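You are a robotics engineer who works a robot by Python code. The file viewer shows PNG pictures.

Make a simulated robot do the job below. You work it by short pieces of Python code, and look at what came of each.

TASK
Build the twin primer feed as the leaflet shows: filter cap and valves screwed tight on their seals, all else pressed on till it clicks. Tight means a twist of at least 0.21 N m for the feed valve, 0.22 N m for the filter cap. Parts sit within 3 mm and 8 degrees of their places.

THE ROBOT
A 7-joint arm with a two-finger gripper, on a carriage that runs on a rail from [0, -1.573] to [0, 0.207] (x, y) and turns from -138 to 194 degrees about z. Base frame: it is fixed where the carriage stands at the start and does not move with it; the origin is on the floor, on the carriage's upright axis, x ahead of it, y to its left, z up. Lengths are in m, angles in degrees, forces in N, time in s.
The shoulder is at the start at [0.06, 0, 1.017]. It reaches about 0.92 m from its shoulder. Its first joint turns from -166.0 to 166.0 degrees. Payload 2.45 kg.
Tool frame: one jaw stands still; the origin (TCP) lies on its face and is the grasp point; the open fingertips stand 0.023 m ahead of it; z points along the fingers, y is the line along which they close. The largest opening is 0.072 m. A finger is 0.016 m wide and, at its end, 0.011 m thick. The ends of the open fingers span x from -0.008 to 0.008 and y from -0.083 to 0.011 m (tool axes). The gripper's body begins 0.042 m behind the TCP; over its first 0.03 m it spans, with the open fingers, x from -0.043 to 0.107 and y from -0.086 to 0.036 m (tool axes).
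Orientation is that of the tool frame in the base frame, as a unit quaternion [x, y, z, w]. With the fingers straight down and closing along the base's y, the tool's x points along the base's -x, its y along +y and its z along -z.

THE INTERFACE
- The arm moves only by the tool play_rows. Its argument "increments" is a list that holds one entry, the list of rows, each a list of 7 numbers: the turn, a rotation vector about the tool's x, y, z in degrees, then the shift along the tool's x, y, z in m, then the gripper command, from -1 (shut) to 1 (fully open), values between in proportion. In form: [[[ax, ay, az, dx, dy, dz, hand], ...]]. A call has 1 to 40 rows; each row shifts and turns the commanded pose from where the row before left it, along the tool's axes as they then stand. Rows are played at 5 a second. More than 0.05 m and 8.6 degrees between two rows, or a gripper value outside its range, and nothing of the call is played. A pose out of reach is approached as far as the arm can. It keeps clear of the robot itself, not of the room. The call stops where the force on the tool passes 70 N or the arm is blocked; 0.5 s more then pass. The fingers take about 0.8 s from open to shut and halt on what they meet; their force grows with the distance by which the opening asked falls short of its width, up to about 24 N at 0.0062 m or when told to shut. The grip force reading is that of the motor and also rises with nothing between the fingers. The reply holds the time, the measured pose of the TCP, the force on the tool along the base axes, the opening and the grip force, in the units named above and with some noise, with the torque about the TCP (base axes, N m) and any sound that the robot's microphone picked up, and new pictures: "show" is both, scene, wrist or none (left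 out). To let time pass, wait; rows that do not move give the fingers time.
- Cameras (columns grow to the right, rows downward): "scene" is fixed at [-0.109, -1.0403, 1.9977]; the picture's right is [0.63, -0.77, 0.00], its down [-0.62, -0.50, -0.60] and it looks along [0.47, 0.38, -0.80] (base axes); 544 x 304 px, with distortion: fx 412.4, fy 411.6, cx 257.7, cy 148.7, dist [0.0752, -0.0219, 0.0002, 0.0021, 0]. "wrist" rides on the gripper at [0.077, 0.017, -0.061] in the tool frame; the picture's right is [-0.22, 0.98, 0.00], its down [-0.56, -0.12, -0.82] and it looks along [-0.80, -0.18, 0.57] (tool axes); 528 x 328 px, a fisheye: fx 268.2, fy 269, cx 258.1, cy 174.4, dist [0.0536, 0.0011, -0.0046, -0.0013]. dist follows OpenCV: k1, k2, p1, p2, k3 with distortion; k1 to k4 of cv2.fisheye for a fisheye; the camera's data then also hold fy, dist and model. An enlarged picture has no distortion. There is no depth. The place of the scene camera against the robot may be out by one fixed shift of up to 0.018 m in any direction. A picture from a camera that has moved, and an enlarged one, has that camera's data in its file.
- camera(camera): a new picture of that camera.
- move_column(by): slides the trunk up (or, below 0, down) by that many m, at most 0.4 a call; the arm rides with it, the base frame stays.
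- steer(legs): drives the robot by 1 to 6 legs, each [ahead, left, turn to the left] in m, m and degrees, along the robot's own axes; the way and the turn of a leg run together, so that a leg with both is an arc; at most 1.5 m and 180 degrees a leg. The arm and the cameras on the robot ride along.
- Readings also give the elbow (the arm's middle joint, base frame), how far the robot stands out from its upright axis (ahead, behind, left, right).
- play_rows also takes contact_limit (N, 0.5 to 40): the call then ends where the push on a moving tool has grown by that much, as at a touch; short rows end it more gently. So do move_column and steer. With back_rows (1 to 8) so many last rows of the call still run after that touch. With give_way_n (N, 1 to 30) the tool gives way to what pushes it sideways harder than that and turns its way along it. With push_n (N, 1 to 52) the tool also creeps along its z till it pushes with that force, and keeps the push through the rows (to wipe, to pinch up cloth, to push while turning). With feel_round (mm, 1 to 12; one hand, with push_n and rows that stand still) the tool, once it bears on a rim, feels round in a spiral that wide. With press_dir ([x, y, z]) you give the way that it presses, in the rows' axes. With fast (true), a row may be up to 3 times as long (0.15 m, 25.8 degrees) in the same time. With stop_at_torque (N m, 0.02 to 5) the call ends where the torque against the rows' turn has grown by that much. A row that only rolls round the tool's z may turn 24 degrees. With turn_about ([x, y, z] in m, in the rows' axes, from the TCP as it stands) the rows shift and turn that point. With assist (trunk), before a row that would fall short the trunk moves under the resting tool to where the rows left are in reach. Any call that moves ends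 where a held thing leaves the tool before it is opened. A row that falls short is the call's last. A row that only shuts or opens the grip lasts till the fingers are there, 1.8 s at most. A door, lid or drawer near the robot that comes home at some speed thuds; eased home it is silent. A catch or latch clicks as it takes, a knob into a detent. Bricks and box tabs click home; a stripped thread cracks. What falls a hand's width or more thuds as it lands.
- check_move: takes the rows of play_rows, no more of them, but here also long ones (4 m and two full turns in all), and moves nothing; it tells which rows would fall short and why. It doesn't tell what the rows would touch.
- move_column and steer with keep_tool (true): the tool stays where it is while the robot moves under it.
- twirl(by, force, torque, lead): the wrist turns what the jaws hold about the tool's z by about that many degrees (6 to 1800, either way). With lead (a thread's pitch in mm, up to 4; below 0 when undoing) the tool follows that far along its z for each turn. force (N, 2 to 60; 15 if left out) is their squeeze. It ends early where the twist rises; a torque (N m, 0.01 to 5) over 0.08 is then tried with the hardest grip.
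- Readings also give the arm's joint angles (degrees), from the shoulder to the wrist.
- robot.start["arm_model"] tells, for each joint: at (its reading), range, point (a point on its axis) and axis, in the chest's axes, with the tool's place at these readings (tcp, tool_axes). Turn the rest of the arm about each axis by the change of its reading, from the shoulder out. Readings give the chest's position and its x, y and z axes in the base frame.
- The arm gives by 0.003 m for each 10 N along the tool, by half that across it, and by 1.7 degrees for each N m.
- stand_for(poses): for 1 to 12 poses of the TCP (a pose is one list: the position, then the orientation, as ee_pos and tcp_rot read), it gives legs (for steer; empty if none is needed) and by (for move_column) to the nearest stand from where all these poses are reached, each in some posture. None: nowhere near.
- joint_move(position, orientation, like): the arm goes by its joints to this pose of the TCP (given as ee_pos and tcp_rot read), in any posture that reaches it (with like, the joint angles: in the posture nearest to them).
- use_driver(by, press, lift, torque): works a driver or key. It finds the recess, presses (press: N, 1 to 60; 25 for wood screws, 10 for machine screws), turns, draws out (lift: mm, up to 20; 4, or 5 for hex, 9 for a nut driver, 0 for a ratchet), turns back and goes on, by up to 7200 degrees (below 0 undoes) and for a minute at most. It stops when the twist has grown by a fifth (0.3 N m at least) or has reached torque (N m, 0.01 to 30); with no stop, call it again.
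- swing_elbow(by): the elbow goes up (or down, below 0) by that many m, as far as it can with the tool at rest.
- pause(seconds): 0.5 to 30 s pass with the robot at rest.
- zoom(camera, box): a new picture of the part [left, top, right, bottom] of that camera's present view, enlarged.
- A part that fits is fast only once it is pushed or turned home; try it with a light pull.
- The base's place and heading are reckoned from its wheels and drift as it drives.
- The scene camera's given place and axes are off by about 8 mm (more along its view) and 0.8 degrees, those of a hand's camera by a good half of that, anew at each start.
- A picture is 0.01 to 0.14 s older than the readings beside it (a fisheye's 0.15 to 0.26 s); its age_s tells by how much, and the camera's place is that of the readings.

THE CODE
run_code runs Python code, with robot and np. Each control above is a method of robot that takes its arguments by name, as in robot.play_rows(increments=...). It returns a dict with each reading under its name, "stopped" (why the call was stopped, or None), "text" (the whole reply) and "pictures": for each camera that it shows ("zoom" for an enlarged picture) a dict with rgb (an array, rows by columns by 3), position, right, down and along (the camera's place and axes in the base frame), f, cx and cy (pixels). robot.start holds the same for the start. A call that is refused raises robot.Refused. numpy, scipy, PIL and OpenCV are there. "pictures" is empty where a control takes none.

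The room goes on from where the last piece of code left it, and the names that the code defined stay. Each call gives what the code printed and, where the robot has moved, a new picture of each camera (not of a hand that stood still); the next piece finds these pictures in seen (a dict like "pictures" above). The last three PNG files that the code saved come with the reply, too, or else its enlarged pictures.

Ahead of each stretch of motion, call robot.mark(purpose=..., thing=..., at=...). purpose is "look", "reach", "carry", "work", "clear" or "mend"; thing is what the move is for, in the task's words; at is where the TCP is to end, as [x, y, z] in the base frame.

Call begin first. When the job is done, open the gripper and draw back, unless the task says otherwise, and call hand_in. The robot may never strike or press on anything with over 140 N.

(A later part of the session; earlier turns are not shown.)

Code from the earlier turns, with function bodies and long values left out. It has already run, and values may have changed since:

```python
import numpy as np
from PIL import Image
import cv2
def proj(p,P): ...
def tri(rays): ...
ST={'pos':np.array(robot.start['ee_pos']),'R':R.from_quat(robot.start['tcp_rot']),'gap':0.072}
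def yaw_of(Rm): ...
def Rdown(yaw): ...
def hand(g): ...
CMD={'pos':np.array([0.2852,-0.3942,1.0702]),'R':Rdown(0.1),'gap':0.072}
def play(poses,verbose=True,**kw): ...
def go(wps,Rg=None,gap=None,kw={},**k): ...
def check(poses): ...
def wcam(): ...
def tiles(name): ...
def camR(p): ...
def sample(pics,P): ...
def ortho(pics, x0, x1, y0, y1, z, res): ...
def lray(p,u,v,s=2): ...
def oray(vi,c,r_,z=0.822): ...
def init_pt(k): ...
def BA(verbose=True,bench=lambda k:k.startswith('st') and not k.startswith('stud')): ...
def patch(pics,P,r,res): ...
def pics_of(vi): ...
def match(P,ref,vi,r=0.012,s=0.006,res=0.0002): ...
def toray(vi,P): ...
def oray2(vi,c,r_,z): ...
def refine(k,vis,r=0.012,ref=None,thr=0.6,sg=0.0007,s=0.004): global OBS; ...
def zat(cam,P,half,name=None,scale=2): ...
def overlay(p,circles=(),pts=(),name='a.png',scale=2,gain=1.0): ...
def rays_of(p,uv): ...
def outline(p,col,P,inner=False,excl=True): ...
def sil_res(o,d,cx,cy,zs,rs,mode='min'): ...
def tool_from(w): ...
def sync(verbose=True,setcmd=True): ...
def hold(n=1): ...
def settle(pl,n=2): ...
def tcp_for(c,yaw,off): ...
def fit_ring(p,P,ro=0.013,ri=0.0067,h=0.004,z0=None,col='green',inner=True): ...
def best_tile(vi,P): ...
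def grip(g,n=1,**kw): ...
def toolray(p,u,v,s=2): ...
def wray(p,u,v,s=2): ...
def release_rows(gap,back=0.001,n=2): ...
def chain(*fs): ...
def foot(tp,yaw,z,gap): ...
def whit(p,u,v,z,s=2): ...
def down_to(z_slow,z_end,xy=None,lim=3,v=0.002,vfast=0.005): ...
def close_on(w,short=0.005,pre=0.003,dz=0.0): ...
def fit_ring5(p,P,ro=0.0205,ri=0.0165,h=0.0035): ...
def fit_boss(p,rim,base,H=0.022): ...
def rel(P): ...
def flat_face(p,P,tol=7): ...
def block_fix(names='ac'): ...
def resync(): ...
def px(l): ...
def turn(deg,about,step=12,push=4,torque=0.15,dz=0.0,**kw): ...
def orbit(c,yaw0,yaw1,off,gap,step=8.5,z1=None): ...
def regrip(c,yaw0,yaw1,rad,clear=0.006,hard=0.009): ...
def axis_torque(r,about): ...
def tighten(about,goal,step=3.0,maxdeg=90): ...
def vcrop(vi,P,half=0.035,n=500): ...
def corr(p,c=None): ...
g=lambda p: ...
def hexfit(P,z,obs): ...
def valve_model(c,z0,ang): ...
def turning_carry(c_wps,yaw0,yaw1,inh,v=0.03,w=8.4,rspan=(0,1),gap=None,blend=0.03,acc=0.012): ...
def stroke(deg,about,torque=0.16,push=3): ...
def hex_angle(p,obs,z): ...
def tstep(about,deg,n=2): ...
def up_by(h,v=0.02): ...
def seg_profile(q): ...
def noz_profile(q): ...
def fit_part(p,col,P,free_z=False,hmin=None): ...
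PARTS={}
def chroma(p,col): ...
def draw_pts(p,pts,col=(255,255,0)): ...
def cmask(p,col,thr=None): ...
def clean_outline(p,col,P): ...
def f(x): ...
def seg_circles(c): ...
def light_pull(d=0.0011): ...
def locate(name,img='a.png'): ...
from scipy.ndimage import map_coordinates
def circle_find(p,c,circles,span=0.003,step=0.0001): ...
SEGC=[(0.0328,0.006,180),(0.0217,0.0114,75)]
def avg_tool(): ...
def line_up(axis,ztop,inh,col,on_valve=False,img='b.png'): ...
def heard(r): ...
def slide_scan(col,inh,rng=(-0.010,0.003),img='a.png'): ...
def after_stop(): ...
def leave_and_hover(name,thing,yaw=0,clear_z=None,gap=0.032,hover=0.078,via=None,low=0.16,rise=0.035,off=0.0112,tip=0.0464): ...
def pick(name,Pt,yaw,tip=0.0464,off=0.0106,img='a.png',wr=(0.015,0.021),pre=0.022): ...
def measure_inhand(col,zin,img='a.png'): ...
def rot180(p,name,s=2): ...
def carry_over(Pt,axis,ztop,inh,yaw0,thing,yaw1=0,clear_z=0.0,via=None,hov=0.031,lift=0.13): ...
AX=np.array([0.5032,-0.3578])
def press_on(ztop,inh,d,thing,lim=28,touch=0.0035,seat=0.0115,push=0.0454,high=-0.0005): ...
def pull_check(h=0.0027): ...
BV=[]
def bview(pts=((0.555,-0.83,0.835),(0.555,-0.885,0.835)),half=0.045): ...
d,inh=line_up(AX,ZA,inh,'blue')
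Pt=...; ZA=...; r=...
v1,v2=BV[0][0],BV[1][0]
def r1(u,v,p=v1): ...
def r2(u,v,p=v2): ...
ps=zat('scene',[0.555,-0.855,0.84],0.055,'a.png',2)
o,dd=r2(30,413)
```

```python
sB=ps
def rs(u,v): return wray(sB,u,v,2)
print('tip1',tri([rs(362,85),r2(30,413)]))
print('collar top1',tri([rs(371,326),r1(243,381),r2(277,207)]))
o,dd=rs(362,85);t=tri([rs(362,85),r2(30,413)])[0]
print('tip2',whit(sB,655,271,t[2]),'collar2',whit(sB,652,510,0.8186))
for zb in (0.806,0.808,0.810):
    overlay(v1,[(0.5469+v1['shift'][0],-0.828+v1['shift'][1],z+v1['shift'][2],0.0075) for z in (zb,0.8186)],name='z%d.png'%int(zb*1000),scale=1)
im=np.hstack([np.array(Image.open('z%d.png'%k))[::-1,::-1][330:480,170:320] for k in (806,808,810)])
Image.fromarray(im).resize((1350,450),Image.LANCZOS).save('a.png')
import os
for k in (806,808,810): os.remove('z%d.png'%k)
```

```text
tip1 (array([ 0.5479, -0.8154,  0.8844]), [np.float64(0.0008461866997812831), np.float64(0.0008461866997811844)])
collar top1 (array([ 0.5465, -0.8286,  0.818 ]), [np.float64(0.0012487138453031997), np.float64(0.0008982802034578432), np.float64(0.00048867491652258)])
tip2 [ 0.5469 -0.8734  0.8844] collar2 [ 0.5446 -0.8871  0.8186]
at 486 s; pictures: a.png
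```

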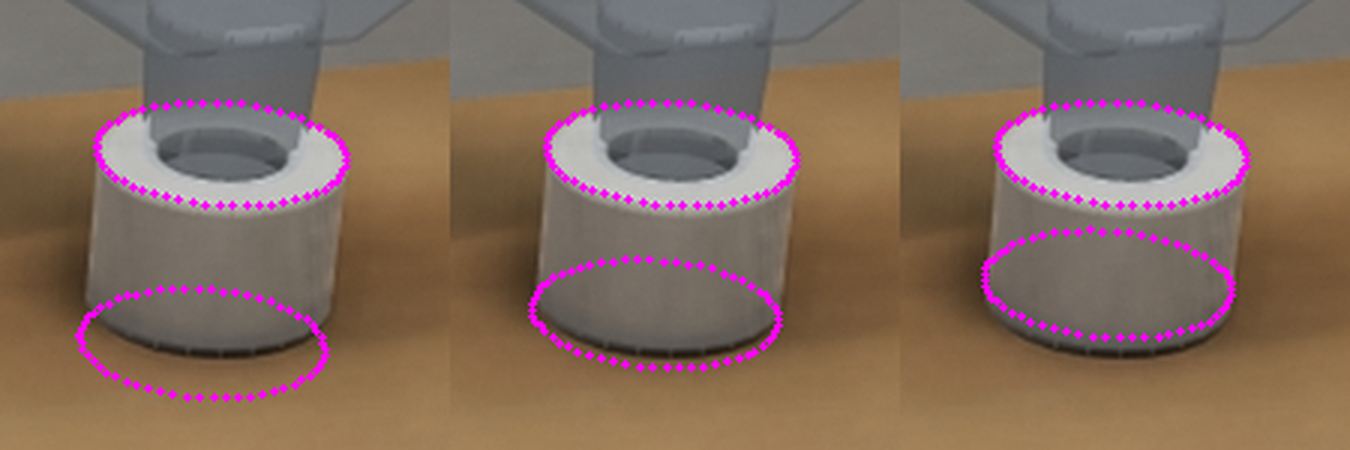

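```python
BX=np.array([0.5034,-0.5481]);ZB=0.8843
inh=pick('blue6',Pt,0,tip=0.0463)
carry_over(Pt,BX,ZB,inh,0,'blue segment',hov=0.027,lift=0.11)
d,inh=line_up(BX,ZB,inh,'blue',on_valve=True)
```

```text
t487.3 [ 0.6118 -0.7317  0.847 ] yaw -0.3 tilt(0.11,-0.00) F [-0.4, 0.0, -0.3] T [-0.01, 0.01, 0.0] gap 0.032 gf 0.1 J [28.5, 54.8, 2.7, 78.1, -17.4, 54.8, -39.1] | stop: None ["joints allow a turn about the tool's z of: [300.0, -160.0]"]
t488.7 [ 0.6117 -0.7316  0.847 ] yaw -0.3 tilt(0.11,-0.00) F [0.1, -1.0, 0.1] T [0.0, 0.02, 0.01] gap 0.0168 gf 24.5 J [28.5, 54.8, 2.7, 78.1, -17.4, 54.8, -39.1] | stop: None ['mean force: [-0.08, 0.04, -0.21]', "joints allow a turn about the tool's z of: [300.0, -160.0]"]
in hand [-0.0001 -0.0082  0.0475] score 2.05
t491.6 [ 0.5029 -0.5411  0.9603] yaw -0.3 tilt(0.11,-0.00) F [-1.0, 0.3, -0.4] T [-0.01, 0.01, 0.01] gap 0.0168 gf 24.0 J [14.0, 26.2, 3.3, 113.8, -14.3, 46.4, -21.1] | stop: None ['mean force: [0.18, -0.18, -0.04]', "joints allow a turn about the tool's z of: [320.0, -190.0]"]
in hand [ 0.     -0.0082  0.0475] score 1.96
ball (true frame) [ 0.5034 -0.5481  0.8515] score 1.43 move mm [0.  0.6] by readings [0.  0.6]
at 492 s; pictures: scene, wrist, a.png, b.png
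```

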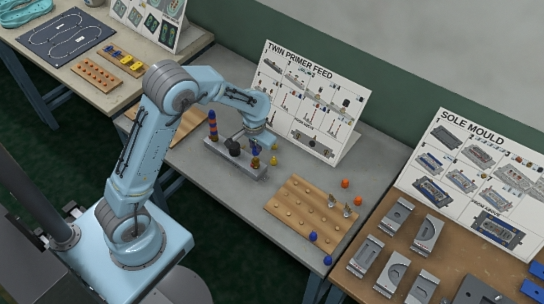

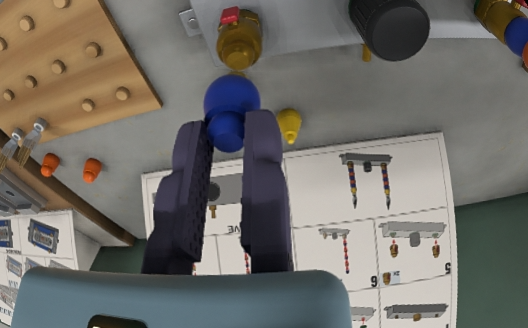

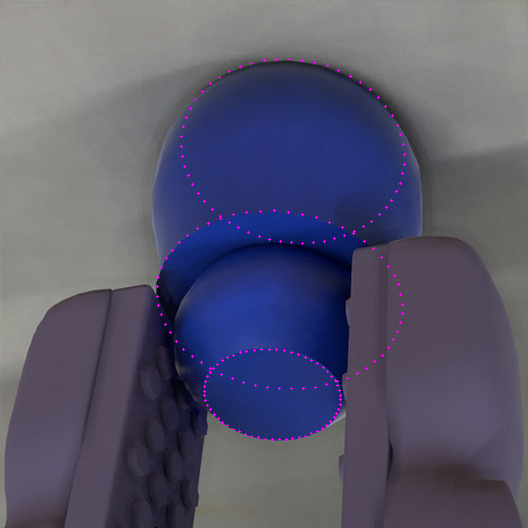

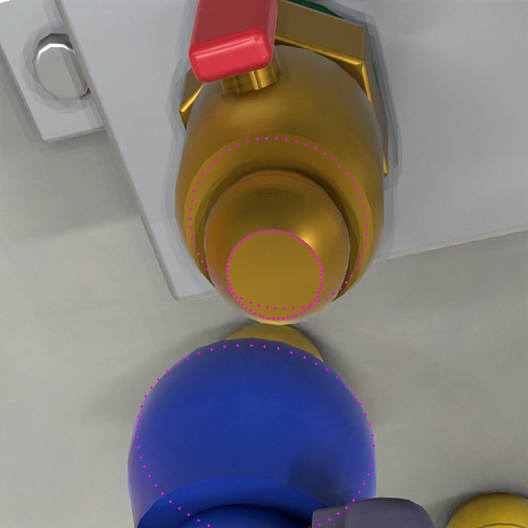

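```python
HV=[]
def hview():
    p=zat('scene',ST['tp']+[0,0,0.11],0.15);p['tp']=avg_tool();p['tR']=ST['tR'];p['J']=ST['last']['joint angles'];HV.append(p);return p
p=hview();Image.fromarray(p['rgb']).resize((1088,608),Image.LANCZOS).save('c.png')
r=press_on(ZB,inh,d,'blue segment',push=0.0448)
if r and heard(r):
    r=pull_check(0.0022)
    if r['mean force'][2]<-2.5:
        ZB=0.9058
        leave_and_hover('or3','orange segment',yaw=-20,low=0.15)
        Pt,e=locate('or3')
        o=bview(pts=((0.5467,-0.828,0.845),(0.5446,-0.887,0.845)))
        p=hview();Image.fromarray(p['rgb']).resize((1088,608),Image.LANCZOS).save('b.png')
```

```text
t494.4 [ 0.5024 -0.5399  0.9271] yaw -0.3 tilt(0.11,0.11) F [-0.8, 0.3, -2.8] T [0.05, 0.01, -0.01] gap 0.0168 gf 23.9 J [13.7, 29.7, 3.0, 115.4, -12.9, 40.5, -19.1] | stop: stopped in row 5: the force on the tool changed by as much as was asked; the commanded pose now lies on the row's line, as far along as the tool got ["joints allow a turn about the tool's z of: [320.0, -190.0]", "stopped in row 5: the force on the tool changed by as much as was asked; the commanded pose now lies on the row's line, as far along as the tool got"]
bottom is -4.7 mm from the ball top
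t497.5 [ 0.5033 -0.5404  0.9176] yaw -0.3 tilt(0.23,-0.23) F [-1.9, 3.1, 3.6] T [0.0, 0.04, -0.07] gap 0.0168 gf 23.8 J [13.3, 30.6, 2.7, 115.9, -12.7, 38.6, -18.2] | stop: stopped in row 12: the force on the tool changed by as much as was asked; the commanded pose now lies on the row's line, as far along as the tool got ["joints allow a turn about the tool's z of: [320.0, -190.0]", 'heard: snap', "stopped in row 12: the force on the tool changed by as much as was asked; the commanded pose now lies on the row's line, as far along as the tool got"]
pressed: TCP is 0.0 mm from its seated height ['heard: snap']
pull [-2.16, 1.99, -5.27] rose mm 0.2 [] None cmd-ee z mm 2.0
t503.0 [ 0.6513 -0.8123  0.8794] yaw -19.8 tilt(0.02,0.11) F [0.7, -0.8, 0.0] T [0.01, 0.0, 0.03] gap 0.0321 gf 0.0 J [30.4, 64.2, -2.9, 50.6, -18.8, 77.2, -34.7] | stop: None ['mean force: [0.13, 0.26, 0.52]', "joints allow a turn about the tool's z of: [240.0, -150.0]"]
tool [ 0.6522 -0.8119  0.8789] minus cmd mm [ 0.25 -0.59  0.87] rot err [-0.03  0.04  0.17] yaw -19.83
or3 at [ 0.6505 -0.8197  0.8   ] vs scene mm [2.4 2.1] res 0.00009 286
at 503 s; pictures: scene, wrist, c.png, a.png, b.png
```

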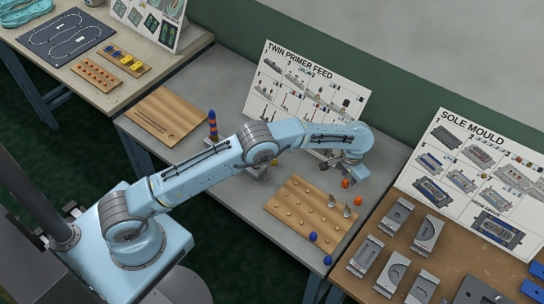

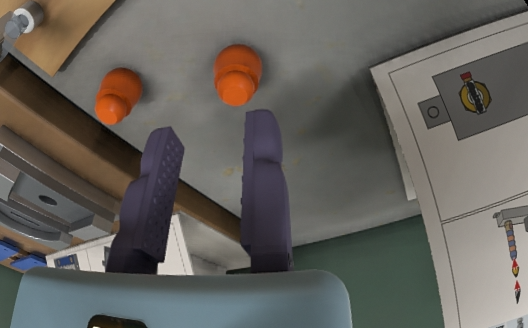

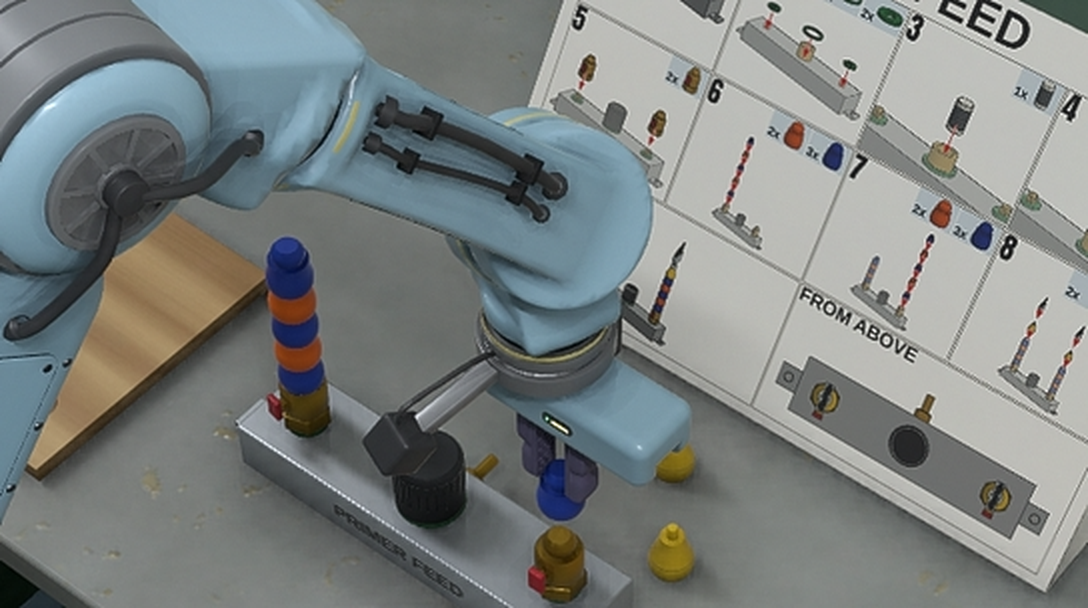

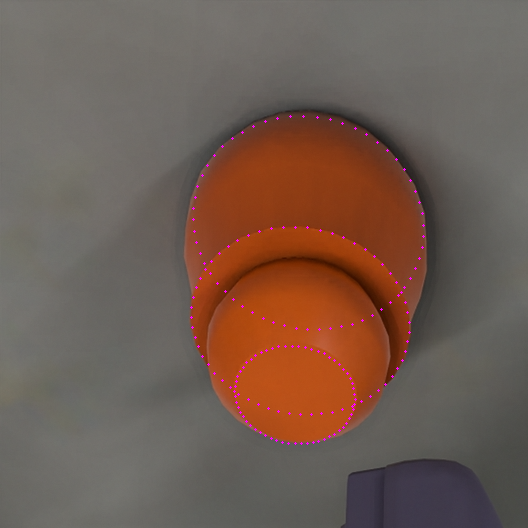

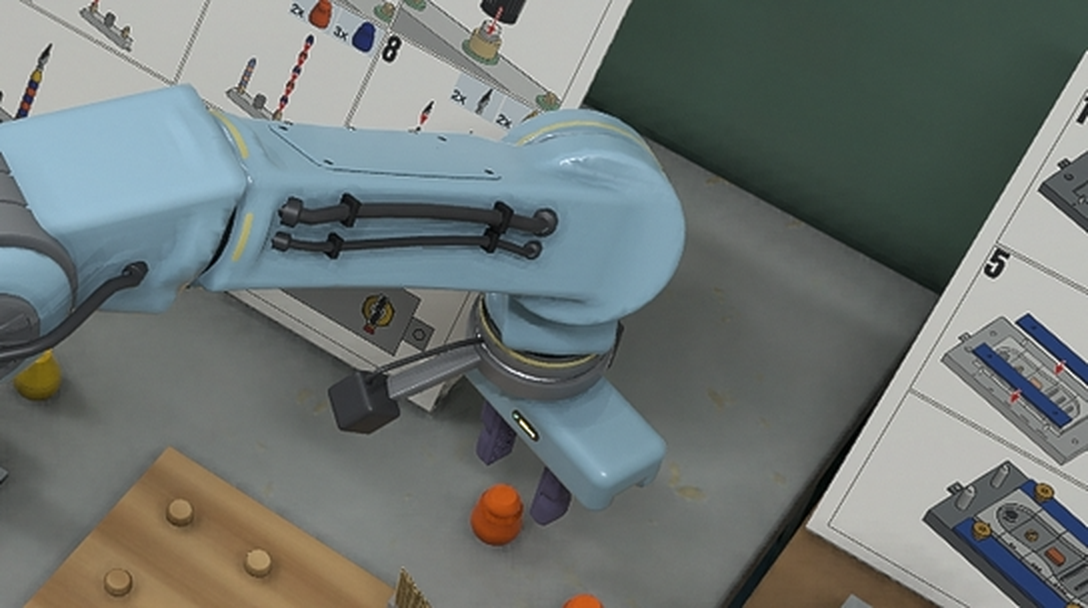

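```python
inh=pick('or3',Pt,-20,tip=0.0463)
carry_over(Pt,BX,ZB,inh,-20,'orange segment',hov=0.027,lift=0.12)
d,inh=line_up(BX,ZB,inh,'orange')
```

```text
t504.3 [ 0.6532 -0.8099  0.8444] yaw -19.8 tilt(0.02,0.11) F [-0.3, 0.2, -0.3] T [0.03, 0.02, 0.02] gap 0.0321 gf 0.0 J [30.3, 66.9, -2.7, 50.8, -17.7, 73.7, -33.2] | stop: None ["joints allow a turn about the tool's z of: [240.0, -150.0]"]
t505.7 [ 0.6532 -0.8098  0.8445] yaw -20.1 tilt(-0.09,0.13) F [-0.2, 0.2, -0.2] T [-0.02, -0.03, -0.02] gap 0.0176 gf 23.4 J [30.2, 66.9, -2.8, 50.8, -17.6, 73.6, -32.7] | stop: None ['mean force: [-0.22, 0.1, 0.13]', "joints allow a turn about the tool's z of: [240.0, -150.0]"]
in hand [ 0.0006 -0.008   0.0451] score 1.90
t509.2 [ 0.5027 -0.5406  0.98  ] yaw -0.3 tilt(0.23,-0.00) F [-0.4, -1.2, 0.1] T [0.03, 0.0, -0.03] gap 0.0176 gf 24.1 J [13.2, 24.5, 2.2, 112.9, -14.3, 49.4, -22.7] | stop: None ['mean force: [-0.21, 0.13, -0.32]', "joints allow a turn about the tool's z of: [320.0, -180.0]"]
in hand [ 0.0007 -0.008   0.0451] score 1.77
ball (true frame) [ 0.5037 -0.5482  0.873 ] score 1.68 move mm [1.6 0.5] by readings [1.3 0.6]
at 509 s; pictures: scene, wrist, a.png, b.png
```

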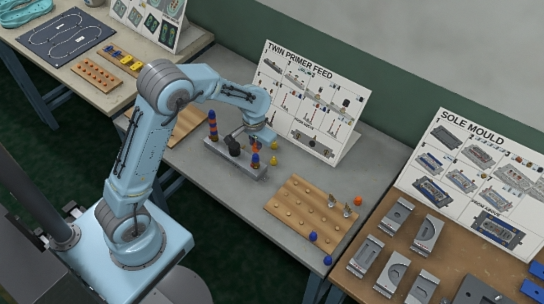

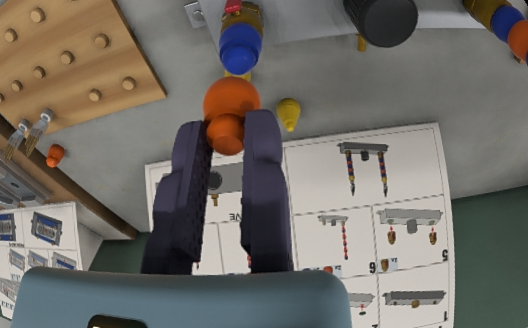

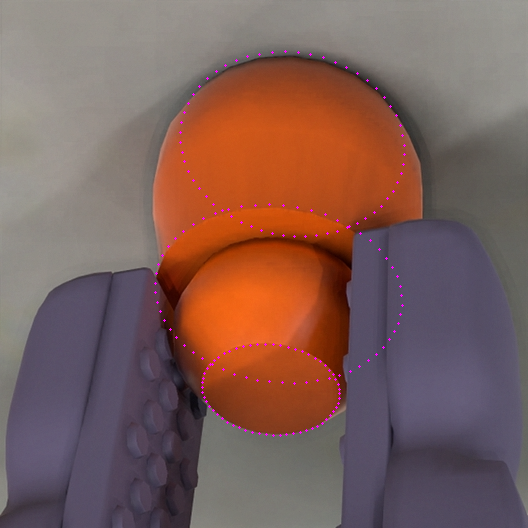

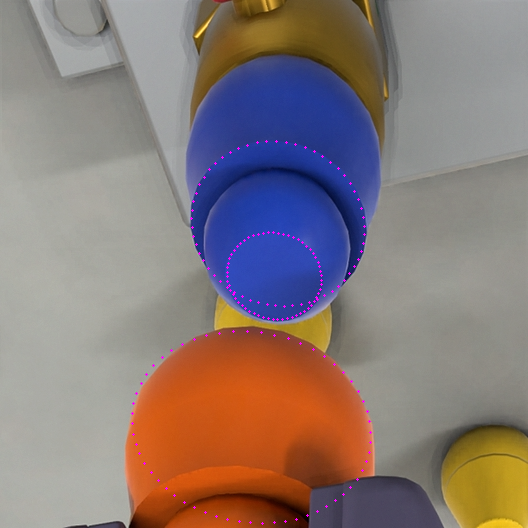

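```python
PARTS['blue4']=('blue',np.array([0.4172,-0.8462,0.8083]))
s4=zat('scene',PARTS['blue4'][1]+[0,0,0.016],0.03)
r=press_on(ZB,inh,d,'orange segment',push=0.0448)
if r and heard(r):
    r=pull_check(0.0022)
    if r['mean force'][2]<-2.5:
        ZB=0.9268
        leave_and_hover('blue4','blue segment',yaw=0,low=0.14)
        Pt,e=locate('blue4')
        pw=zat('wrist',rel(Pt)+[0,0,0.016],0.026)
        for z in (0.804,0.806,0.808,0.810,0.812):
            P=np.array([*Pt[:2],z]);a=fit_part(pw,'blue',rel(P));b=fit_part(s4,'blue',P)
            print(z,'wrist',a[0]-(rel(P)-P),'%.5f'%a[1],'scene',b[0],'%.5f'%b[1])
        print(fit_part(pw,'blue',rel(Pt),free_z=True)[0]-(rel(Pt)-Pt))
        o=bview(pts=((0.5467,-0.828,0.845),(0.5446,-0.887,0.845)),half=0.05);Image.fromarray(np.hstack([p['rgb'][::-1,::-1] for p in o if p is not None])).save('c.png')
```

```text
t511.9 [ 0.5053 -0.5414  0.9481] yaw -0.3 tilt(0.23,-0.00) F [0.2, 0.5, -2.7] T [-0.02, -0.03, 0.02] gap 0.0176 gf 23.7 J [13.0, 27.7, 2.1, 114.3, -13.0, 44.0, -20.9] | stop: stopped in row 5: the force on the tool changed by as much as was asked; the commanded pose now lies on the row's line, as far along as the tool got ["joints allow a turn about the tool's z of: [320.0, -190.0]", "stopped in row 5: the force on the tool changed by as much as was asked; the commanded pose now lies on the row's line, as far along as the tool got"]
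bottom is -2.8 mm from the ball top
t514.8 [ 0.5045 -0.5406  0.9395] yaw -0.3 tilt(0.00,0.00) F [-3.8, 0.5, 2.5] T [-0.02, 0.12, -0.05] gap 0.0176 gf 24.1 J [12.8, 28.5, 1.9, 114.6, -12.8, 42.9, -20.4] | stop: stopped in row 11: the force on the tool changed by as much as was asked; the commanded pose now lies on the row's line, as far along as the tool got ["joints allow a turn about the tool's z of: [320.0, -190.0]", 'heard: snap', "stopped in row 11: the force on the tool changed by as much as was asked; the commanded pose now lies on the row's line, as far along as the tool got"]
pressed: TCP is 0.4 mm from its seated height ['heard: snap']
pull [-1.91, 1.45, -5.16] rose mm 0.1 [] None cmd-ee z mm 2.1
t520.4 [ 0.4174 -0.8366  0.8855] yaw -0.3 tilt(0.00,0.23) F [0.4, 0.1, 0.0] T [-0.02, 0.03, 0.03] gap 0.0327 gf 0.1 J [47.5, 41.0, 0.2, 101.2, -11.5, 44.2, -58.3] | stop: None ['mean force: [-0.13, -0.13, -0.12]', "joints allow a turn about the tool's z of: [350.0, -150.0]"]
tool [ 0.4166 -0.835   0.886 ] minus cmd mm [-0.65 -0.01 -0.3 ] rot err [ 0.13 -0.03 -0.26] yaw -0.26
blue4 at [ 0.4177 -0.8454  0.8083] vs scene mm [0.5 0.8] res 0.00036 281
0.804 wrist [ 0.42   -0.8461  0.804 ] 0.00010 scene [ 0.4181 -0.846   0.804 ] 0.00020
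0.806 wrist [ 0.4188 -0.8456  0.806 ] 0.00015 scene [ 0.4172 -0.8464  0.806 ] 0.00022
0.808 wrist [ 0.4179 -0.8454  0.808 ] 0.00035 scene [ 0.4163 -0.8468  0.808 ] 0.00024
0.81 wrist [ 0.4168 -0.8452  0.81  ] 0.00053 scene [ 0.4155 -0.8471  0.81  ] 0.00026
0.812 wrist [ 0.4158 -0.845   0.812 ] 0.00071 scene [ 0.4146 -0.8475  0.812 ] 0.00030
[ 0.4197 -0.846   0.8045]
at 520 s; pictures: scene, wrist, a.png, c.png
```

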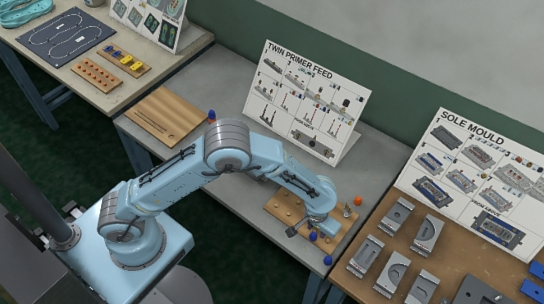

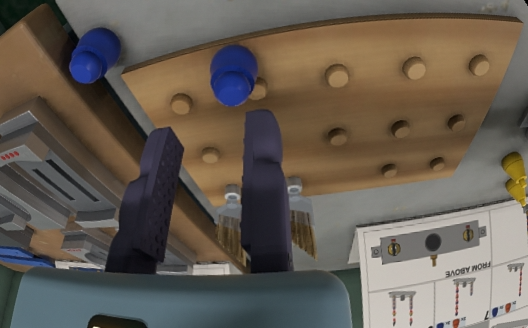

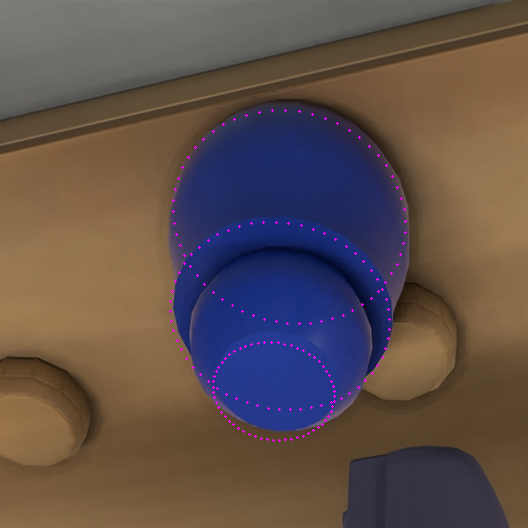

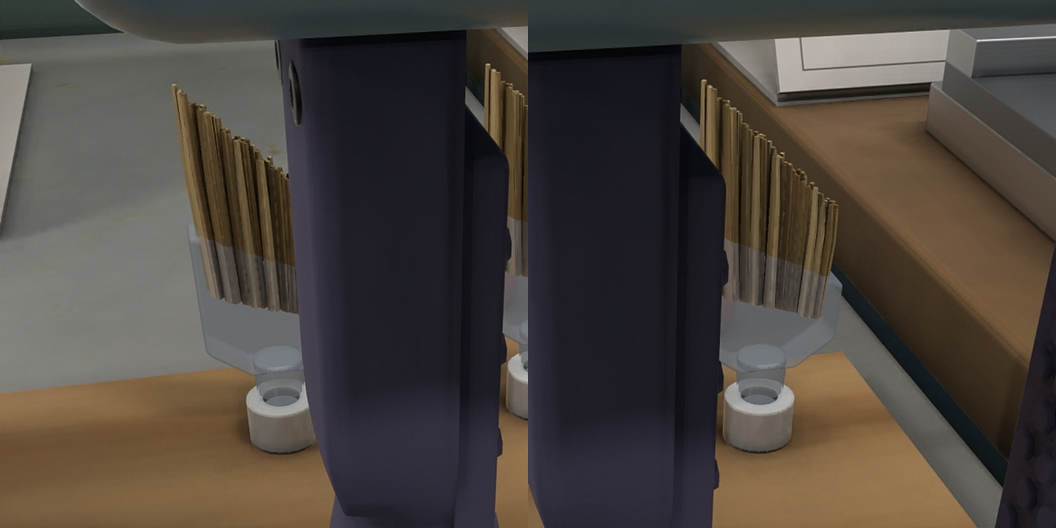

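```python
Pt=np.array([0.4196,-0.8459,0.8048])
inh=pick('blue4',Pt,0,tip=0.0466)
o=bview(pts=((0.5467,-0.828,0.835),(0.5446,-0.887,0.835)),half=0.04)
carry_over(Pt,BX,ZB,inh,0,'blue segment',hov=0.027,lift=0.12)
d,inh=line_up(BX,ZB,inh,'blue')
```

```text
t521.9 [ 0.4188 -0.836   0.8517] yaw -0.3 tilt(0.00,0.23) F [-0.4, 0.1, 0.9] T [0.02, 0.03, -0.02] gap 0.0327 gf 0.2 J [47.3, 44.6, 0.3, 101.4, -10.3, 39.6, -56.8] | stop: None ["joints allow a turn about the tool's z of: [340.0, -150.0]"]
t523.3 [ 0.4187 -0.8362  0.852 ] yaw -0.3 tilt(0.00,0.23) F [-0.6, -0.6, 1.5] T [-0.04, 0.03, -0.02] gap 0.0168 gf 23.9 J [47.2, 44.6, 0.2, 101.4, -10.4, 39.6, -56.7] | stop: None ['mean force: [-0.02, -0.36, 0.56]', "joints allow a turn about the tool's z of: [340.0, -150.0]"]
in hand [-0.0008 -0.0094  0.0472] score 1.44
t526.8 [ 0.5026 -0.5395  1.0013] yaw -0.3 tilt(0.00,0.23) F [0.6, -0.3, -0.1] T [0.02, 0.0, 0.01] gap 0.0168 gf 24.0 J [14.0, 22.5, 3.4, 111.3, -15.8, 54.0, -23.7] | stop: None ['mean force: [0.0, -0.01, -0.12]', "joints allow a turn about the tool's z of: [320.0, -180.0]"]
in hand [-0.0007 -0.0093  0.0472] score 1.60
ball (true frame) [ 0.5046 -0.5484  0.894 ] score 1.84 move mm [ 1.  -0.3] by readings [-0.2 -0. ]
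at 527 s; pictures: scene, wrist, a.png, b.png
```

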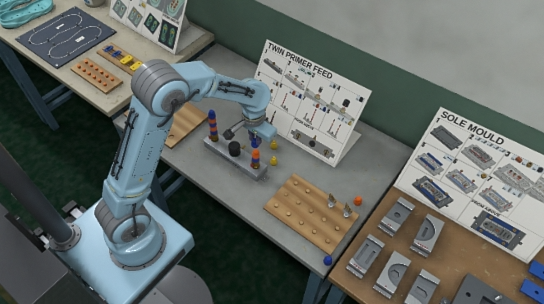

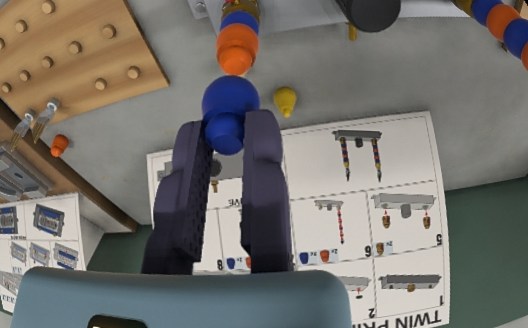

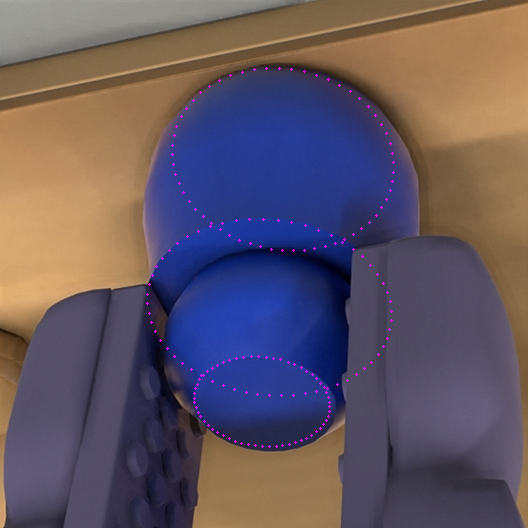

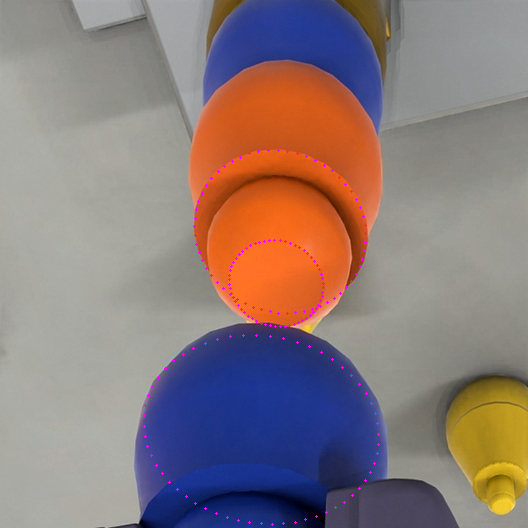

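```python
r=press_on(ZB,inh,np.array([0.0005,-0.0007]),'blue segment',push=0.0448)
if r and heard(r):
    r=pull_check(0.0022)
P=PARTS['or4'][1]
for yw in (60,):
    print(yw,robot.stand_for(poses=[[*tcp_for([*P[:2],z],yw,0.011),*Rdown(yw).as_quat()] for z in (0.845,0.96)])['text'])
```

```text
t529.3 [ 0.5027 -0.5401  0.9688] yaw -0.3 tilt(0.12,0.23) F [1.0, 0.8, 0.9] T [-0.02, 0.0, -0.03] gap 0.0168 gf 23.9 J [14.0, 25.6, 3.2, 113.4, -14.3, 47.8, -21.9] | stop: None ["joints allow a turn about the tool's z of: [320.0, -190.0]"]
bottom is -5.2 mm from the ball top
t532.2 [ 0.503  -0.5407  0.9598] yaw -0.5 tilt(0.69,-0.00) F [1.5, 0.1, 1.5] T [0.0, -0.07, -0.02] gap 0.0168 gf 23.6 J [13.7, 26.1, 3.0, 114.2, -13.8, 45.4, -20.8] | stop: stopped in row 11: the force on the tool changed by as much as was asked; the commanded pose now lies on the row's line, as far along as the tool got ["joints allow a turn about the tool's z of: [320.0, -190.0]", 'heard: snap', "stopped in row 11: the force on the tool changed by as much as was asked; the commanded pose now lies on the row's line, as far along as the tool got"]
pressed: TCP is -0.3 mm from its seated height ['heard: snap']
pull [2.76, 1.06, -2.55] rose mm 0.1 [] None cmd-ee z mm 2.1
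60 legs: [[-0.0011, -0.2275, 0.0]]
by: 0.0
at 533 s; pictures: scene, wrist
```

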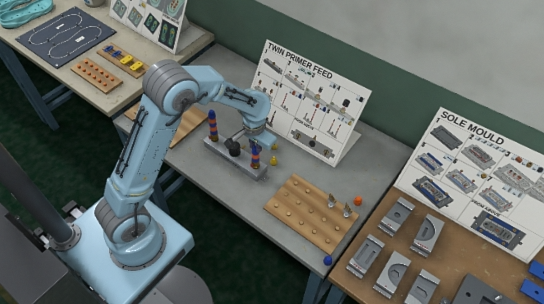

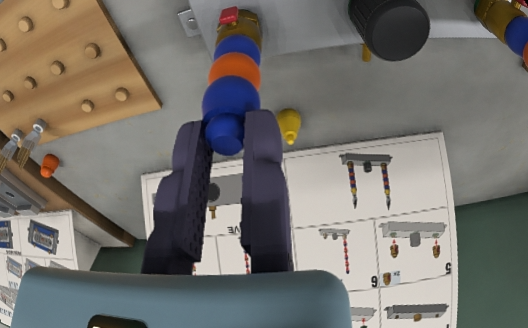

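```python
def path_to(name,yaw,rise=0.035,off=0.0112,low=0.15,hover=0.078,end=None):
    col,P=PARTS[name];o=np.array([0,-off,0]);c=CMD['pos']+CMD['R'].apply(o);zc=c[2]+rise
    w=[[c[0],c[1],zc],[*P[:2],min(zc,P[2]+low)],[*P[:2],P[2]+(end or hover)]]
    return turning_carry(w,yaw_of(CMD['R']),yaw,o,rspan=(0.15,0.85),v=0.04,blend=0.022)
pl=path_to('or4',60,end=0.045);print(len(pl));print(check(pl))
print(robot.start['arm_model'])
```

```text
15
every row is in reach
{'at': [63.35, 17.31, 3.8, 104.96, -19.92, 67.81, -77.59], 'range': [[-164.0, 164.0], [-84.0, 118.0], [-147.0, 147.0], [2.0, 147.0], [-164.0, 164.0], [-164.0, 164.0], [-172.0, 172.0]], 'point': [[0.06, 0.0, -0.1684], [0.06, 0.0, 0.0], [0.0762, -0.0324, 0.1162], [0.1328, -0.1394, 0.3761], [0.1877, -0.2325, 0.3532], [0.2837, -0.3924, 0.2357], [0.2837, -0.3924, 0.1657]], 'axis': [[0.0, 0.0, -1.0], [0.8938, 0.4485, 0.0], [0.1334, -0.2659, 0.9547], [0.8634, 0.5041, 0.0197], [0.4356, -0.7252, -0.5332], [0.8457, 0.186, -0.5002], [0.0, -0.0001, -1.0]], 'slides': [False, False, False, False, False, False, False], 'tcp': [0.2837, -0.3924, 0.0541], 'tool_axes': [[-1.0, 0.0, 0.0], [0.0, 1.0, -0.0001], [0.0, -0.0001, -1.0]]}
at 533 s; pictures: scene, wrist
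```

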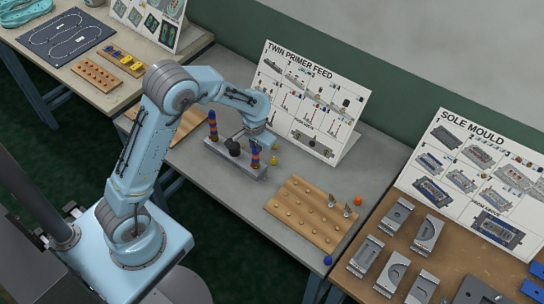

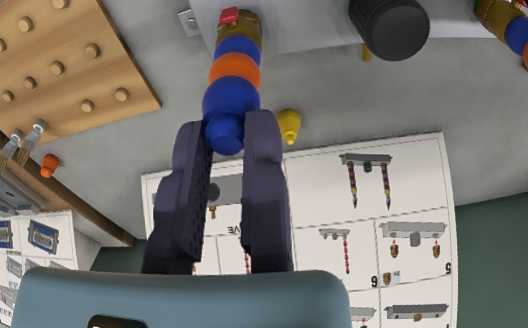

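```python
ZB=0.9476
leave_and_hover('or4','orange segment',yaw=60,low=0.15)
Pt,e=locate('or4')
try:
    o=bview(pts=((0.5467,-0.828,0.835),(0.5446,-0.887,0.835)),half=0.04);Image.fromarray(np.hstack([p['rgb'] for p in o if p is not None])).save('c.png')
except Exception as ex: print(ex)
zat('scene',[0.59,-0.89,0.88],0.11,'b.png',2);
```

```text
t537.7 [ 0.6065 -0.886   0.8772] yaw 60.0 tilt(0.20,0.11) F [0.0, 0.2, -0.2] T [0.0, -0.01, 0.01] gap 0.0319 gf 0.0 J [43.2, 65.7, 12.7, 48.5, -34.8, 78.9, -115.2] | stop: None ['mean force: [0.15, -0.15, -0.01]', "joints allow a turn about the tool's z of: [330.0, -60.0]"]
tool [ 0.6064 -0.8861  0.8761] minus cmd mm [-0.72 -1.79 -1.89] rot err [ 0.03 -0.19  0.02] yaw 60.02
or4 at [ 0.6186 -0.8894  0.8   ] vs scene mm [1.9 0.5] res 0.00011 255
at 538 s; pictures: scene, wrist, a.png, c.png, b.png
```

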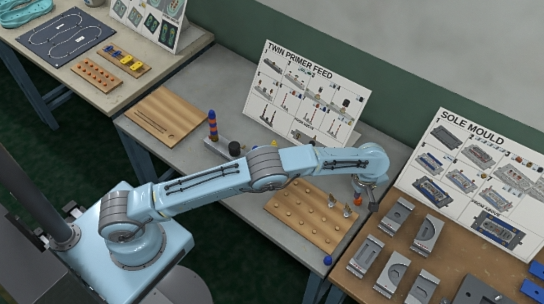

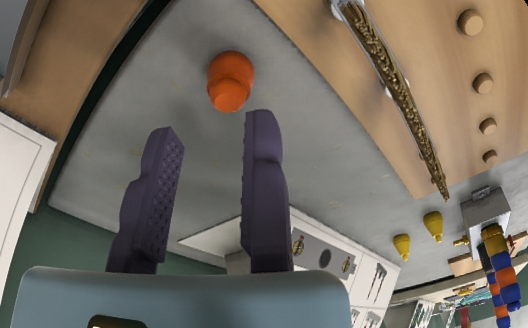

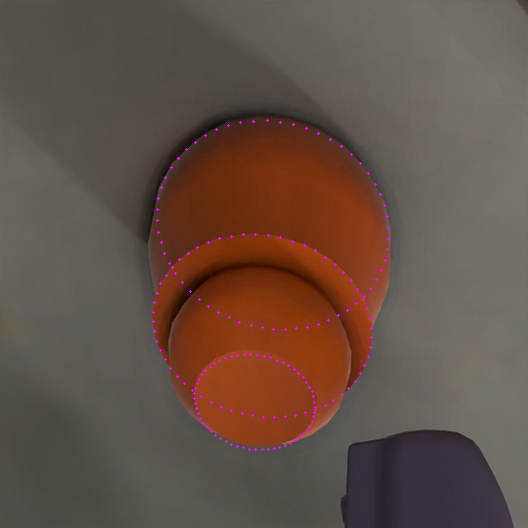

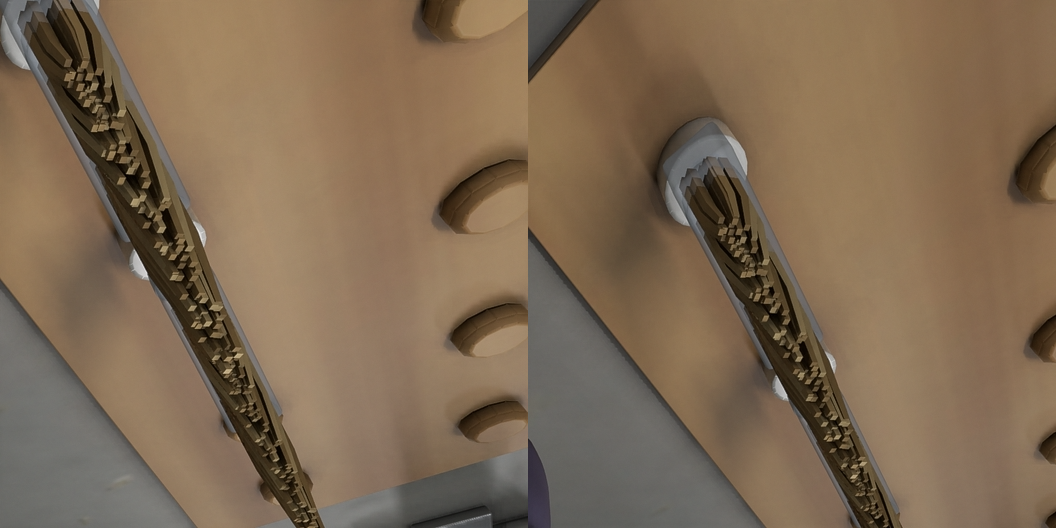

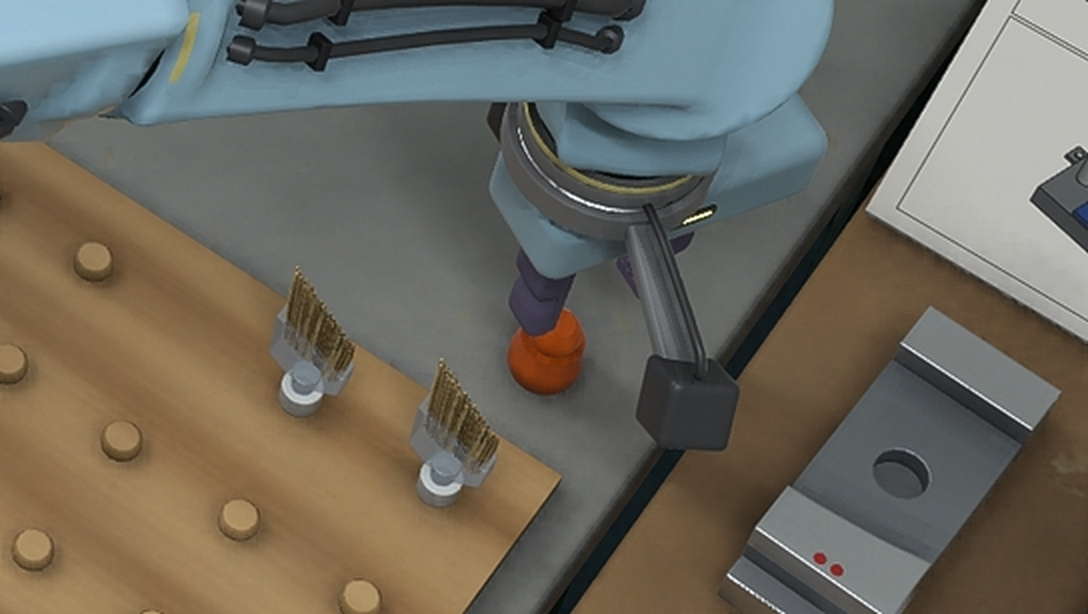

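```python
inh=pick('or4',Pt,60,tip=0.0466)
NV=[zat('wrist',rel(PARTS[n][1])+[0,0,0.02],0.028) for n in ('yel1','yel2')]
carry_over(Pt,BX,ZB,inh,60,'orange segment',hov=0.027,lift=0.16)
d,inh=line_up(BX,ZB,inh,'orange')
Image.fromarray(np.hstack([p['rgb'][::-1,::-1] for p in NV])).save('c.png')
```

```text
t539.0 [ 0.6088 -0.8837  0.8465] yaw 60.0 tilt(0.20,0.11) F [0.1, 0.5, -0.2] T [-0.02, -0.03, 0.03] gap 0.0319 gf 0.1 J [43.0, 68.3, 12.7, 48.4, -34.3, 75.8, -113.7] | stop: None ["joints allow a turn about the tool's z of: [320.0, -60.0]"]
t540.4 [ 0.6089 -0.8836  0.8463] yaw 60.0 tilt(0.20,0.11) F [-0.1, 0.3, 0.7] T [0.0, -0.02, 0.01] gap 0.0173 gf 24.0 J [43.0, 68.3, 12.7, 48.5, -34.3, 75.7, -113.6] | stop: None ['mean force: [0.2, -0.09, 0.27]', "joints allow a turn about the tool's z of: [320.0, -60.0]"]
in hand [-0.0012 -0.0082  0.0463] score 1.99
t544.3 [ 0.5008 -0.541   1.0196] yaw -0.2 tilt(0.00,0.11) F [-0.3, -0.9, 0.0] T [-0.01, 0.0, -0.02] gap 0.0173 gf 23.8 J [14.0, 20.8, 3.1, 110.1, -16.7, 57.4, -25.4] | stop: None ['mean force: [0.21, -0.07, 0.08]', "joints allow a turn about the tool's z of: [320.0, -180.0]"]
in hand [-0.0013 -0.0084  0.0463] score 1.94
ball (true frame) [ 0.5014 -0.5495  0.9148] score 1.84 move mm [-0.8  0.8] by readings [1.2 2.2]
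at 544 s; pictures: scene, wrist, a.png, b.png, c.png
```

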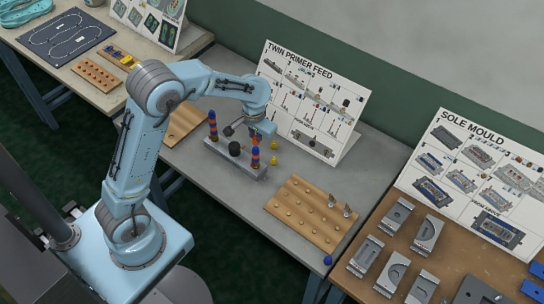

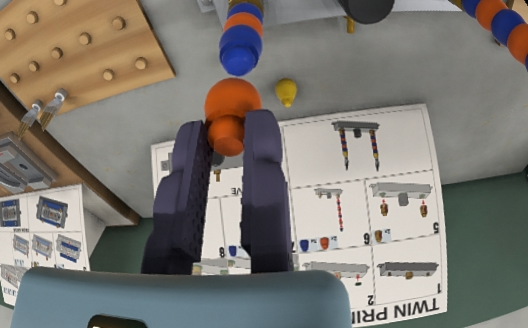

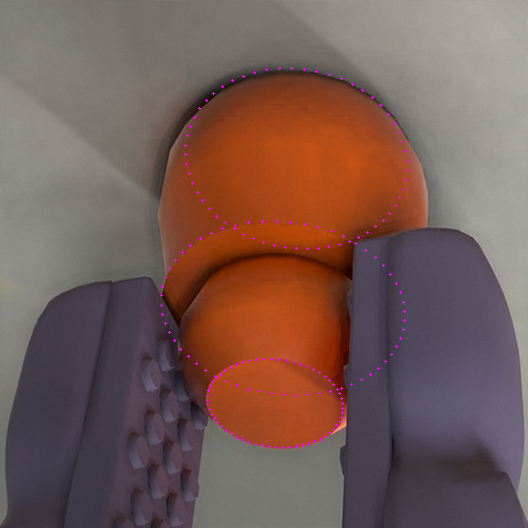

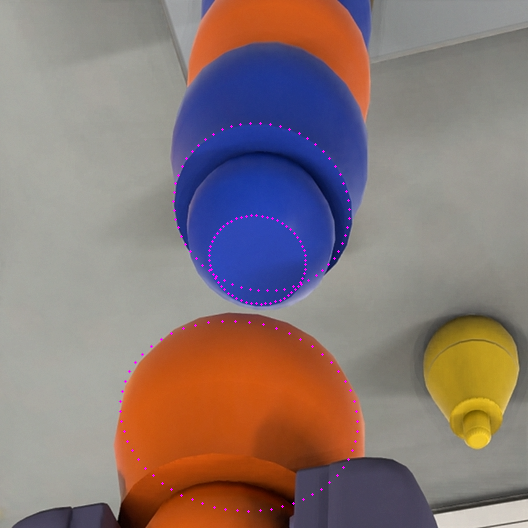

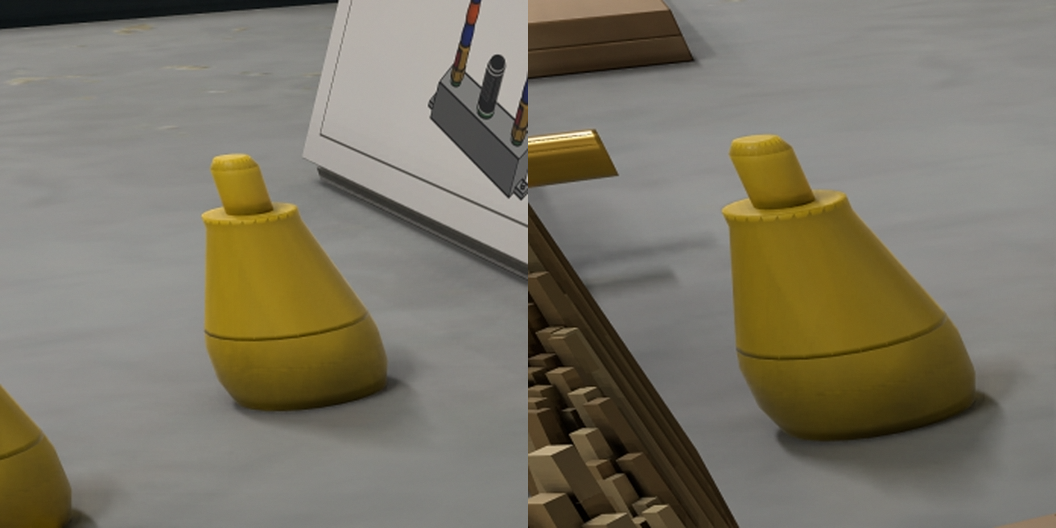

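```python
ps=zat('scene',[0.5034,-0.5485,0.925],0.06)
overlay(ps,[(0.5034,-0.5485,0.873,0.0116),(0.5034,-0.5485,ZB,0.006),(0.5034,-0.5485,ZB-0.0111,0.0116)],name='c.png',scale=2,gain=1.5);
for z in (-0.001,0,0.001): print(circle_find(ps,np.array([0.5034,-0.5485,ZB-0.0328+z]),SEGC,span=0.004))
for k in range(3):
    w=wcam();print(tool_from(w)[0],w['position'])
print(ST['pos'],CMD['pos'])
```

```text
(array([ 0.5023, -0.5496,  0.9138]), 1.337165937299148)
(array([ 0.5017, -0.5501,  0.9148]), 1.3243841771020723)
(array([ 0.5011, -0.5506,  0.9158]), 1.3222217941801224)
[ 0.501  -0.5427  1.0196] [ 0.4241 -0.526   1.0807]
[ 0.501  -0.5427  1.0196] [ 0.4241 -0.526   1.0807]
[ 0.501  -0.5427  1.0196] [ 0.4241 -0.526   1.0807]
[ 0.5008 -0.541   1.0196] [ 0.5022 -0.5399  1.0209]
at 544 s; pictures: c.png
```

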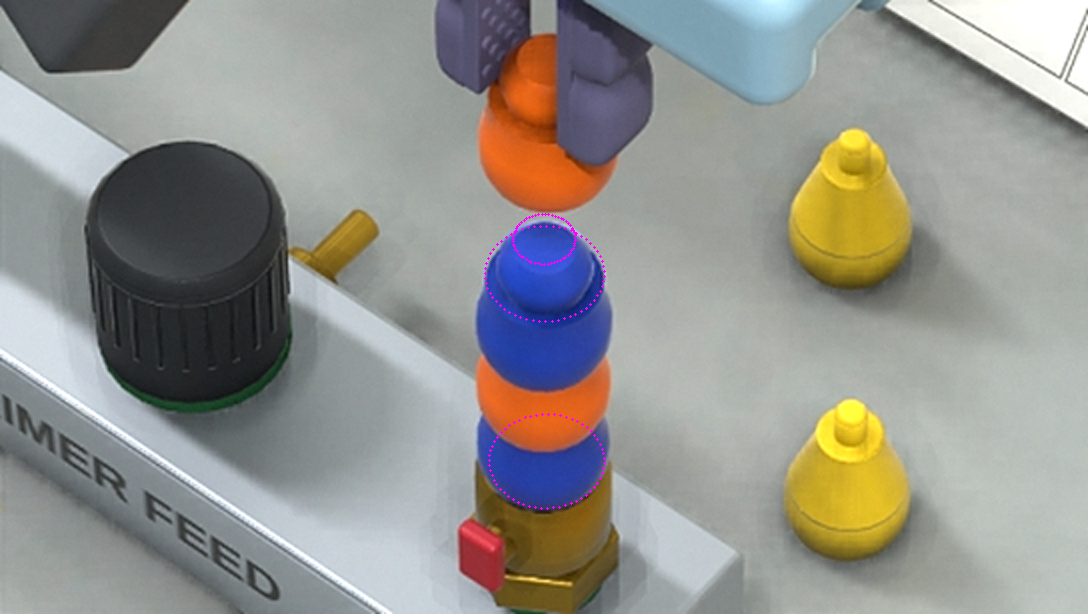

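```python
def lean(p,axis,zs,w=0.022,shift=np.zeros(3),dbg=None):
    c=corr(p);a=np.array([*axis,0.9])+shift-c['position'];n=np.array([a[1],-a[0],0]);n/=np.linalg.norm(n)
    im=cv2.GaussianBlur(p['rgb'].astype(np.float32),(0,0),0.7);mx=im.max(2);sat=(mx-im.min(2))/(mx+5)
    s=np.arange(-w,w,0.00005);out=[];H,W=sat.shape
    for z in zs:
        cs=[];ws=[]
        for dz in (-0.002,-0.001,0,0.001,0.002):
            uv=proj(c,np.array([*axis,z+dz])+shift+s[:,None]*n)
            if (uv<0).any() or (uv[:,0]>W-1).any() or (uv[:,1]>H-1).any(): continue
            v=map_coordinates(sat,[uv[:,1],uv[:,0]],order=1);g=np.gradient(cv2.GaussianBlur(v[None].astype(np.float32),(0,0),3)[0])
            L=(s<-0.009)&(s>-0.018);Rr=(s>0.009)&(s<0.018);l=s[L][g[L].argmax()];r_=s[Rr][g[Rr].argmin()];cs.append((l+r_)/2);ws.append(r_-l)
        out.append((z,np.median(cs)*1000,np.median(ws)*1000) if cs else (z,np.nan,np.nan))
    return n[:2],np.array(out)
A0=np.array([0.5035,-0.3586]);B0=np.array([0.5034,-0.5485])
zs=0.873+0.0075+0.0209*np.arange(5)
pa=zat('scene',[*A0,0.925],0.065);n,o=lean(pa,A0,zs);print('A scene',n);print(np.round(o.T,3))
n,o=lean(ps,B0,zs[:3]);print('B scene',n);print(np.round(o.T,3))
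sh=(ST['tp']-ST['pos'])/2
pw=zat('wrist',[*B0,0.915],0.04);n,o=lean(pw,B0,zs[:3],shift=sh);print('B wrist',n);print(np.round(o.T,3))
overlay(pa,[(*A0,0.873,0.0116),(*A0,ZA,0.006),(*A0,ZA-0.0111,0.0116)],name='a.png',scale=2,gain=1.5)
overlay(pw,[(B0[0]+sh[0],B0[1]+sh[1],z,0.0133) for z in zs[:3]],name='b.png',scale=2,gain=1.5);
```

```text
A scene [ 0.7464 -0.6655]
[[ 0.88   0.901  0.922  0.943  0.964]
 [-0.675 -0.625 -0.275 -0.225  0.55 ]
 [26.1   26.55  26.15  27.15  26.1  ]]
B scene [ 0.6326 -0.7745]
[[ 0.88   0.901  0.922]
 [-0.7   -0.525 -0.225]
 [26.2   26.65  26.5  ]]
B wrist [-0.3352 -0.9421]
[[ 0.88   0.901  0.922]
 [ 0.75   0.65   1.1  ]
 [26.15  27.3   27.1  ]]
at 544 s; pictures: a.png, b.png
```

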